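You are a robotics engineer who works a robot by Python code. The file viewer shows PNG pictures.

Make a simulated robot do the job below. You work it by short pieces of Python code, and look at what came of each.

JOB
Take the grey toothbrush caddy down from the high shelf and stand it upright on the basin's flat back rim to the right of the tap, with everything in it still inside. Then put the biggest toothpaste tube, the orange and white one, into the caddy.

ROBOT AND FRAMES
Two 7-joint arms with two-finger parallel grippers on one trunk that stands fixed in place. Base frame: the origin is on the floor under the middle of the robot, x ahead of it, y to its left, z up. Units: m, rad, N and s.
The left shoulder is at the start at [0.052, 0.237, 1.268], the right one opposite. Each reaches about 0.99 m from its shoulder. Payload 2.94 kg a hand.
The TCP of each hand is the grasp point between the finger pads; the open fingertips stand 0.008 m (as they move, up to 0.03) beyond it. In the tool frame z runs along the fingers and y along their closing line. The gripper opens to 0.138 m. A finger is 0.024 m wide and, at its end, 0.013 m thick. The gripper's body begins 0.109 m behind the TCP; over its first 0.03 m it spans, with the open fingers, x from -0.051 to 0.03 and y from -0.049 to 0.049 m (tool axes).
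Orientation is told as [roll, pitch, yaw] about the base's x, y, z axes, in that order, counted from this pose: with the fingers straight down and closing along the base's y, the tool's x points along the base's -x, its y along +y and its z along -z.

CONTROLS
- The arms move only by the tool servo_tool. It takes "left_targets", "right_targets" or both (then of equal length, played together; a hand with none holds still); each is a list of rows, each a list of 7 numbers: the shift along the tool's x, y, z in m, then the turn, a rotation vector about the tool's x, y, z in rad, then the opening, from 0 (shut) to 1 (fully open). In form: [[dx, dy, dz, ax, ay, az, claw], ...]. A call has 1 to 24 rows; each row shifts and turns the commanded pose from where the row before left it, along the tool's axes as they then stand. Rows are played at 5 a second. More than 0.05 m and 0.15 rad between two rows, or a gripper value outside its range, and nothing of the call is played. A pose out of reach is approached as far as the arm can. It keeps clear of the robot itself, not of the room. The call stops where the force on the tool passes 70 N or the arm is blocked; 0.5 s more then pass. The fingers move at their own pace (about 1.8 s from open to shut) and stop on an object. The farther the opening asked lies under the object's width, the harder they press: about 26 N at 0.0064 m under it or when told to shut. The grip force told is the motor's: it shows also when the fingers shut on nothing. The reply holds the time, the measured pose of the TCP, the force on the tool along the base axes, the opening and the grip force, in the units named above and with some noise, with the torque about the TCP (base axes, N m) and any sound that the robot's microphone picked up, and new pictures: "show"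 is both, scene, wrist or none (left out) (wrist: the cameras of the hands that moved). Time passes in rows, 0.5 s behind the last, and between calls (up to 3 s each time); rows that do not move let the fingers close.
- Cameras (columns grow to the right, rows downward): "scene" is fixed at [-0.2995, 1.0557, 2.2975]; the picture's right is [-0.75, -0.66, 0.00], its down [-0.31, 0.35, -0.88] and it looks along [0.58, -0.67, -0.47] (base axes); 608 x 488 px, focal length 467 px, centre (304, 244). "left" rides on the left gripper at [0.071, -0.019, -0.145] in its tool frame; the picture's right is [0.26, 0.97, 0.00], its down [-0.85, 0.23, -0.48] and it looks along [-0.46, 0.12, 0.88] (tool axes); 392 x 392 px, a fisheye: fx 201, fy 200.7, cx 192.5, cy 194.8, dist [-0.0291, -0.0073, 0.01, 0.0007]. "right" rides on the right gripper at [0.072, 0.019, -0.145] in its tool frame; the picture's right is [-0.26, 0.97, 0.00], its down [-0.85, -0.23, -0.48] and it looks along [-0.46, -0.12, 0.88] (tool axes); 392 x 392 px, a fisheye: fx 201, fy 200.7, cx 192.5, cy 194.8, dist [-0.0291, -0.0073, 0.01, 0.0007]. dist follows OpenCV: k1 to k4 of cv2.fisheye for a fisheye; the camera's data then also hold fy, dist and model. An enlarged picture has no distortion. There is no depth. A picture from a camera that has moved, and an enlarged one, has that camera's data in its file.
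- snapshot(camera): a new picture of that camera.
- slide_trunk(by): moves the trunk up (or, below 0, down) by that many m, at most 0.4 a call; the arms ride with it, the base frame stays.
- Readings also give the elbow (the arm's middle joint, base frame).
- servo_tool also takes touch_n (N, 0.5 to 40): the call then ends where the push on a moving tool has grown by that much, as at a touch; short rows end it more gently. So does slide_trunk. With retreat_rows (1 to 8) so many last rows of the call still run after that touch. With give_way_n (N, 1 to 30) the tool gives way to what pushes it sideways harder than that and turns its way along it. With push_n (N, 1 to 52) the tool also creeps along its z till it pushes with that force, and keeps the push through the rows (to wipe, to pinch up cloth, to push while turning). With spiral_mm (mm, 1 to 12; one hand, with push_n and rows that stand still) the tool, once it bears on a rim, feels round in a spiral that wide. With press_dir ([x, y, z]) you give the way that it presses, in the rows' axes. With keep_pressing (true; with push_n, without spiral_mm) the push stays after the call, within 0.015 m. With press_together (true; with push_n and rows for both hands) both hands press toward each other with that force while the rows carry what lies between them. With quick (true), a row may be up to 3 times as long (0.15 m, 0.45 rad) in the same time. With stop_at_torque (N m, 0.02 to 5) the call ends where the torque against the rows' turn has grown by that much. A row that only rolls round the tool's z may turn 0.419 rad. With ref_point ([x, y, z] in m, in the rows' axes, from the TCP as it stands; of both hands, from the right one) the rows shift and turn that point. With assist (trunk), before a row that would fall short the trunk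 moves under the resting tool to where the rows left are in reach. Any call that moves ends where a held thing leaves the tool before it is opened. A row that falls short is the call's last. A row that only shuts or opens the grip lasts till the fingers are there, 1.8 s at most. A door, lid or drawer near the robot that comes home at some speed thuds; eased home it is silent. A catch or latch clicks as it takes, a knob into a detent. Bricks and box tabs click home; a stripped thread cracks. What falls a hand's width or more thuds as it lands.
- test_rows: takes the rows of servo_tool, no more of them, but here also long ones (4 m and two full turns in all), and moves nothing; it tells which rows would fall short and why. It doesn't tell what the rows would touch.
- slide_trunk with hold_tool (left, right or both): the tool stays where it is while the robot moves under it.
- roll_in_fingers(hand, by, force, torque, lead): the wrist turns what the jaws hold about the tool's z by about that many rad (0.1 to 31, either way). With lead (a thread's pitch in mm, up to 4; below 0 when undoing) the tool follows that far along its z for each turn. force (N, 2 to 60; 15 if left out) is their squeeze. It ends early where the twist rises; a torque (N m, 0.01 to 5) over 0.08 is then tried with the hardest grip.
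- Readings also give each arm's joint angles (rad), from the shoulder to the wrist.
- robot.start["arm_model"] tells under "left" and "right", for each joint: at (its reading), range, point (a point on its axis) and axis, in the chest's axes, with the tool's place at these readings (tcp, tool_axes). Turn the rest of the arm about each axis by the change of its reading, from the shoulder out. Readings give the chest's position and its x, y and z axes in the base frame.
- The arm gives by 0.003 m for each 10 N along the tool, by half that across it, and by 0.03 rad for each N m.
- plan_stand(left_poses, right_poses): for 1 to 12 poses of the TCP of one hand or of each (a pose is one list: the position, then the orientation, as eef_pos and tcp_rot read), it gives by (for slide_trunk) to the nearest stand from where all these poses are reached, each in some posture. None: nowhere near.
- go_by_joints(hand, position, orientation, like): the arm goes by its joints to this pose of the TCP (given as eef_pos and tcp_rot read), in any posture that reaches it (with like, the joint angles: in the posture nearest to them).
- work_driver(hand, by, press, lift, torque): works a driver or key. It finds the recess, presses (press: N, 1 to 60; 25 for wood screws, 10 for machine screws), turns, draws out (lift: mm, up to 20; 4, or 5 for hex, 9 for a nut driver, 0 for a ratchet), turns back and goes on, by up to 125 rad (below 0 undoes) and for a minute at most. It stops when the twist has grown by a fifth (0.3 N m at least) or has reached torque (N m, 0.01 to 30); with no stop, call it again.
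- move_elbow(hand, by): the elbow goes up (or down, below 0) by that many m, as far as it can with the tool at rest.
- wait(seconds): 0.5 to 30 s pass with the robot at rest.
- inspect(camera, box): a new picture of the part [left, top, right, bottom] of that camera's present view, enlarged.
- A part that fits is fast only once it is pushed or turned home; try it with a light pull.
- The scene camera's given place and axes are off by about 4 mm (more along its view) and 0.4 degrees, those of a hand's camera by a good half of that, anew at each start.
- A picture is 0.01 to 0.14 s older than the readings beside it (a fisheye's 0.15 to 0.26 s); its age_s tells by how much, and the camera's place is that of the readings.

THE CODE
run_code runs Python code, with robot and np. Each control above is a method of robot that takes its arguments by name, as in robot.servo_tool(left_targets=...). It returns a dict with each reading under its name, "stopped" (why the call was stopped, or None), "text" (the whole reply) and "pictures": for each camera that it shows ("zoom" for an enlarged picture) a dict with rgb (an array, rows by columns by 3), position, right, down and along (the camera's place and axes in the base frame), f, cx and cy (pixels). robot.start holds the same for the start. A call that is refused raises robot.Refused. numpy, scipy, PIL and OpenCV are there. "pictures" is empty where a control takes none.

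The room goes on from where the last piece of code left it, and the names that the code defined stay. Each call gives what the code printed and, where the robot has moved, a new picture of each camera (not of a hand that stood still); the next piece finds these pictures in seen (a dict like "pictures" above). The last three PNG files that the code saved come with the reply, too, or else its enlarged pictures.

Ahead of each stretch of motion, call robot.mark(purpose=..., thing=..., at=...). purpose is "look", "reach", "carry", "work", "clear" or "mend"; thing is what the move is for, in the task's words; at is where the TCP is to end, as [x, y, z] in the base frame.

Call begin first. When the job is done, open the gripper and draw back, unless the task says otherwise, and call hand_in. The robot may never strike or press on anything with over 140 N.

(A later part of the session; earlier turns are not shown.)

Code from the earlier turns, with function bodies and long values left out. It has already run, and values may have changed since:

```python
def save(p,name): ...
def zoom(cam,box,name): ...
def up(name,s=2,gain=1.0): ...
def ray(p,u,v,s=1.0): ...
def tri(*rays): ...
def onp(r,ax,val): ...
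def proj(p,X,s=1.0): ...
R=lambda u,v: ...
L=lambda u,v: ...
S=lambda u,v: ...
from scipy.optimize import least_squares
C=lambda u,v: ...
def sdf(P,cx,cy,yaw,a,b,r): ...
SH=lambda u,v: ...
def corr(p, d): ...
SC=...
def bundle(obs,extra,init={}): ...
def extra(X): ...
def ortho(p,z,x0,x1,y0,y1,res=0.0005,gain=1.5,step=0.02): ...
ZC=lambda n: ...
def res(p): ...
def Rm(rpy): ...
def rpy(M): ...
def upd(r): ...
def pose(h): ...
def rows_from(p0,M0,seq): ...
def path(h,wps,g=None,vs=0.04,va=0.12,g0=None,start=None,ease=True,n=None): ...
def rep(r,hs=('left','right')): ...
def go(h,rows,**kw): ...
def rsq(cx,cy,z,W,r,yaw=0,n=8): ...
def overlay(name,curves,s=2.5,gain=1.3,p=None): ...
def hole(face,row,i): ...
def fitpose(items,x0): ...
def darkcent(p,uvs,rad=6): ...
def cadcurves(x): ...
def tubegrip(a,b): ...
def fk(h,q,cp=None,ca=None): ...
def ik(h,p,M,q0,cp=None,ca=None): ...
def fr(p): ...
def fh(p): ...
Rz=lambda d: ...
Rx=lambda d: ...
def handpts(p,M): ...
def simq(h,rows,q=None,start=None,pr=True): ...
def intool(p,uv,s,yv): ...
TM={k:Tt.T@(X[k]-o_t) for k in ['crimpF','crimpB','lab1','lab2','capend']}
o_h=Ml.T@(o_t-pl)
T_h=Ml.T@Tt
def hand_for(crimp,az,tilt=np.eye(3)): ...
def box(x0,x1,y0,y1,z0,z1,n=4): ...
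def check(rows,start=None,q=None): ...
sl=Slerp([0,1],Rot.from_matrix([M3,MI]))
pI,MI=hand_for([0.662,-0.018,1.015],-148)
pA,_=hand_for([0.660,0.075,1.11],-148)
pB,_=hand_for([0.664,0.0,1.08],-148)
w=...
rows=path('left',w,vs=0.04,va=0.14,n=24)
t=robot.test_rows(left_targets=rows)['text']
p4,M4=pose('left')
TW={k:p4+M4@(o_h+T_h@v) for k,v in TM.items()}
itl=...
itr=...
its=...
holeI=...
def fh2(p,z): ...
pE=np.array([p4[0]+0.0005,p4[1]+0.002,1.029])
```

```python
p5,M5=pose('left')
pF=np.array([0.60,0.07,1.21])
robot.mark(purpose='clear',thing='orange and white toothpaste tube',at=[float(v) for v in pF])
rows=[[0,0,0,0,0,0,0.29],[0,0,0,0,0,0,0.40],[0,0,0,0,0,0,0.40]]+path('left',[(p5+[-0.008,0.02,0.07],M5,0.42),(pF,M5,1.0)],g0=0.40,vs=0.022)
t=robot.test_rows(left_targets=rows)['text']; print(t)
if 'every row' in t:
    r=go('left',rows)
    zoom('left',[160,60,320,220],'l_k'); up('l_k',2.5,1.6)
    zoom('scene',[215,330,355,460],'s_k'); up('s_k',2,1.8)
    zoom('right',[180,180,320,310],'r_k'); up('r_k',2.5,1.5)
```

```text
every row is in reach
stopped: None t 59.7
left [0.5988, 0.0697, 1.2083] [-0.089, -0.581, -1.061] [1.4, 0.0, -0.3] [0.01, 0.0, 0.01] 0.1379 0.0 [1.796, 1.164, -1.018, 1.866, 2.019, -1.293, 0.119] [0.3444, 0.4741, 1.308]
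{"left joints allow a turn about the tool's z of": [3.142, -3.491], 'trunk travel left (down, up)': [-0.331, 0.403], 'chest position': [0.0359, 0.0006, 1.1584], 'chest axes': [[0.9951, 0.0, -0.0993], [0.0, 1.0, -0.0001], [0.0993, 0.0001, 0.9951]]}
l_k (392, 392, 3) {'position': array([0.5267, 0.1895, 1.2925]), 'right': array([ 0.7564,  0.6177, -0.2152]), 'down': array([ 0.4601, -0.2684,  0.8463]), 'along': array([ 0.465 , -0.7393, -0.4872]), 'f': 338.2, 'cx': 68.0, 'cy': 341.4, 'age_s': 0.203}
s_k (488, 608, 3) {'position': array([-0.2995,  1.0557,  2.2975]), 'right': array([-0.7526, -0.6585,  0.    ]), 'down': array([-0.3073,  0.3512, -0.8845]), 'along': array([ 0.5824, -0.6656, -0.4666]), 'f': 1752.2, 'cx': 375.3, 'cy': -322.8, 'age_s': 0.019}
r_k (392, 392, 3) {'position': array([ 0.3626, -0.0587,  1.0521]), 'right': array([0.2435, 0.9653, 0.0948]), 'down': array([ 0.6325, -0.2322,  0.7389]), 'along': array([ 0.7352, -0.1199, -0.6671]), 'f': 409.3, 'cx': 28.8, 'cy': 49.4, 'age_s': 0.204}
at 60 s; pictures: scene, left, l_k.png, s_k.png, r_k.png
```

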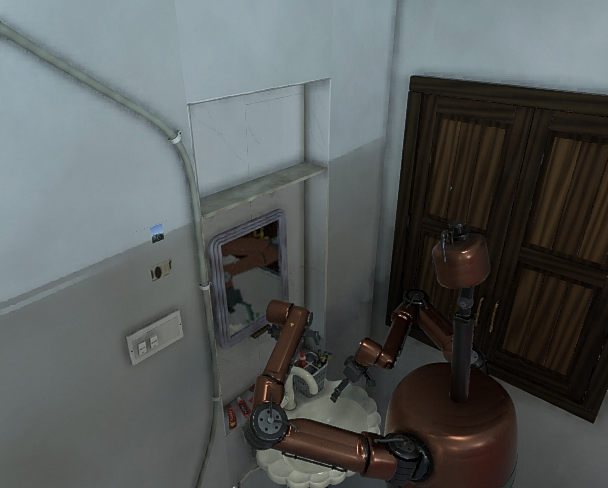

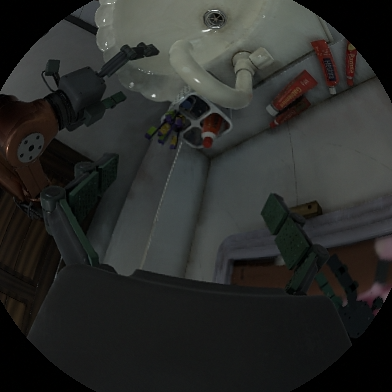

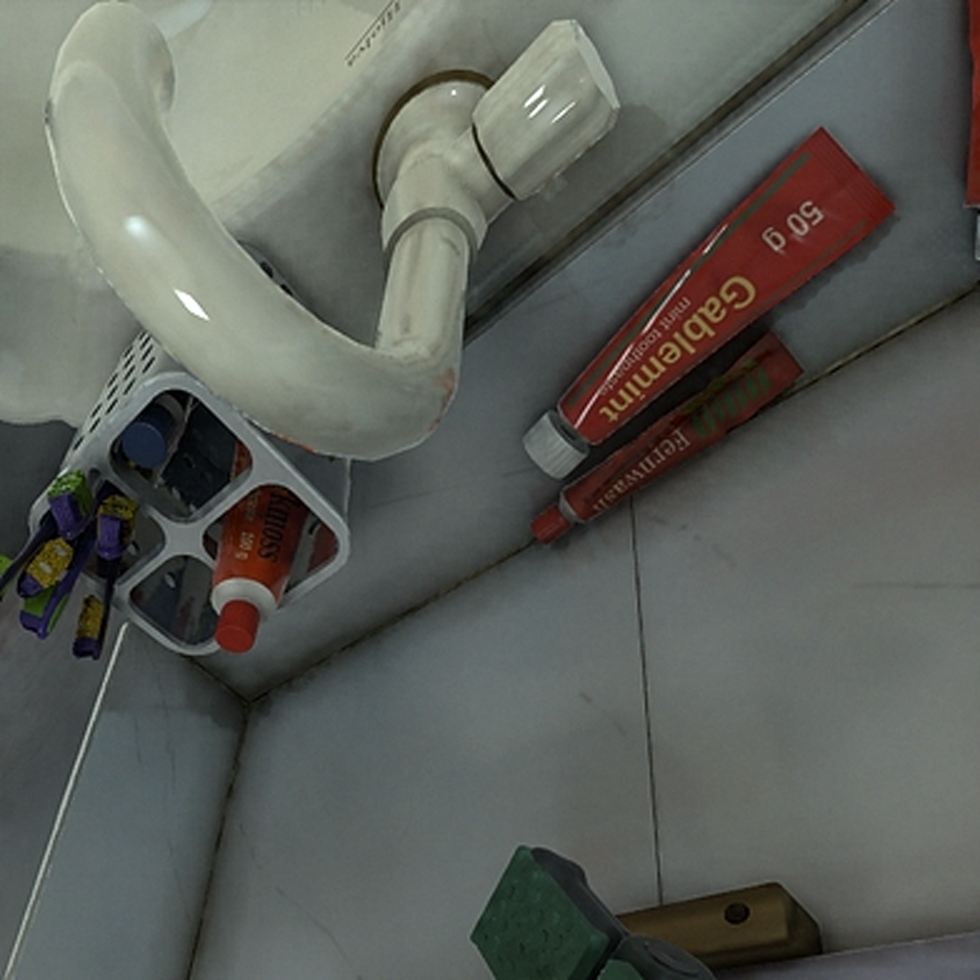

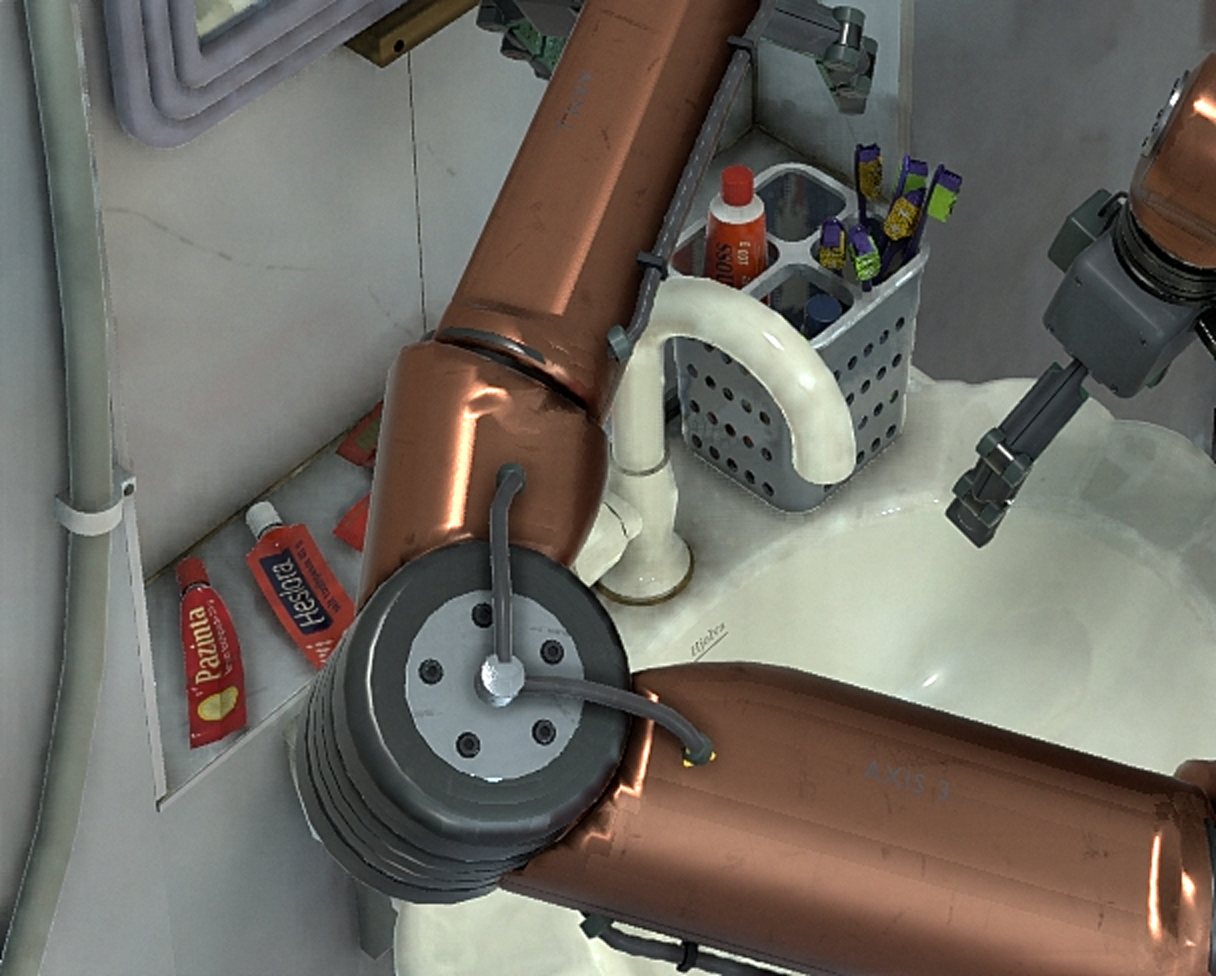

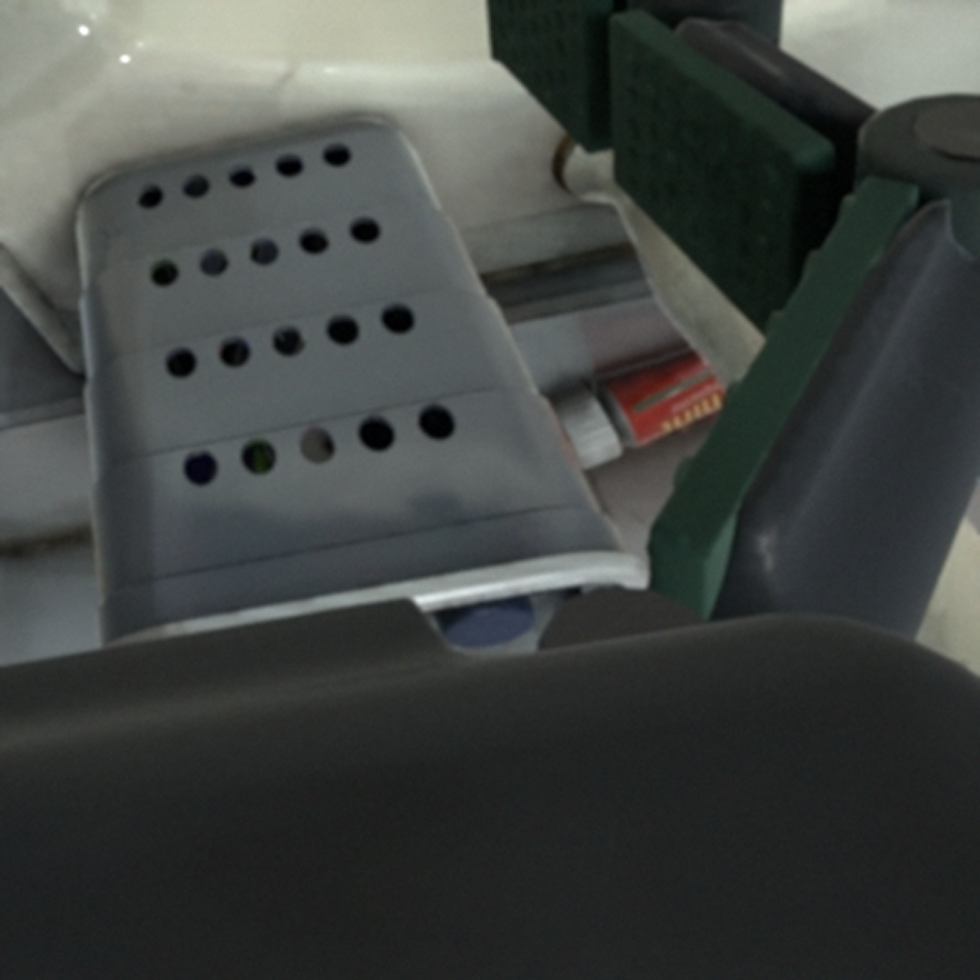

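Request:
hand_in()

```text
Handed in.
```

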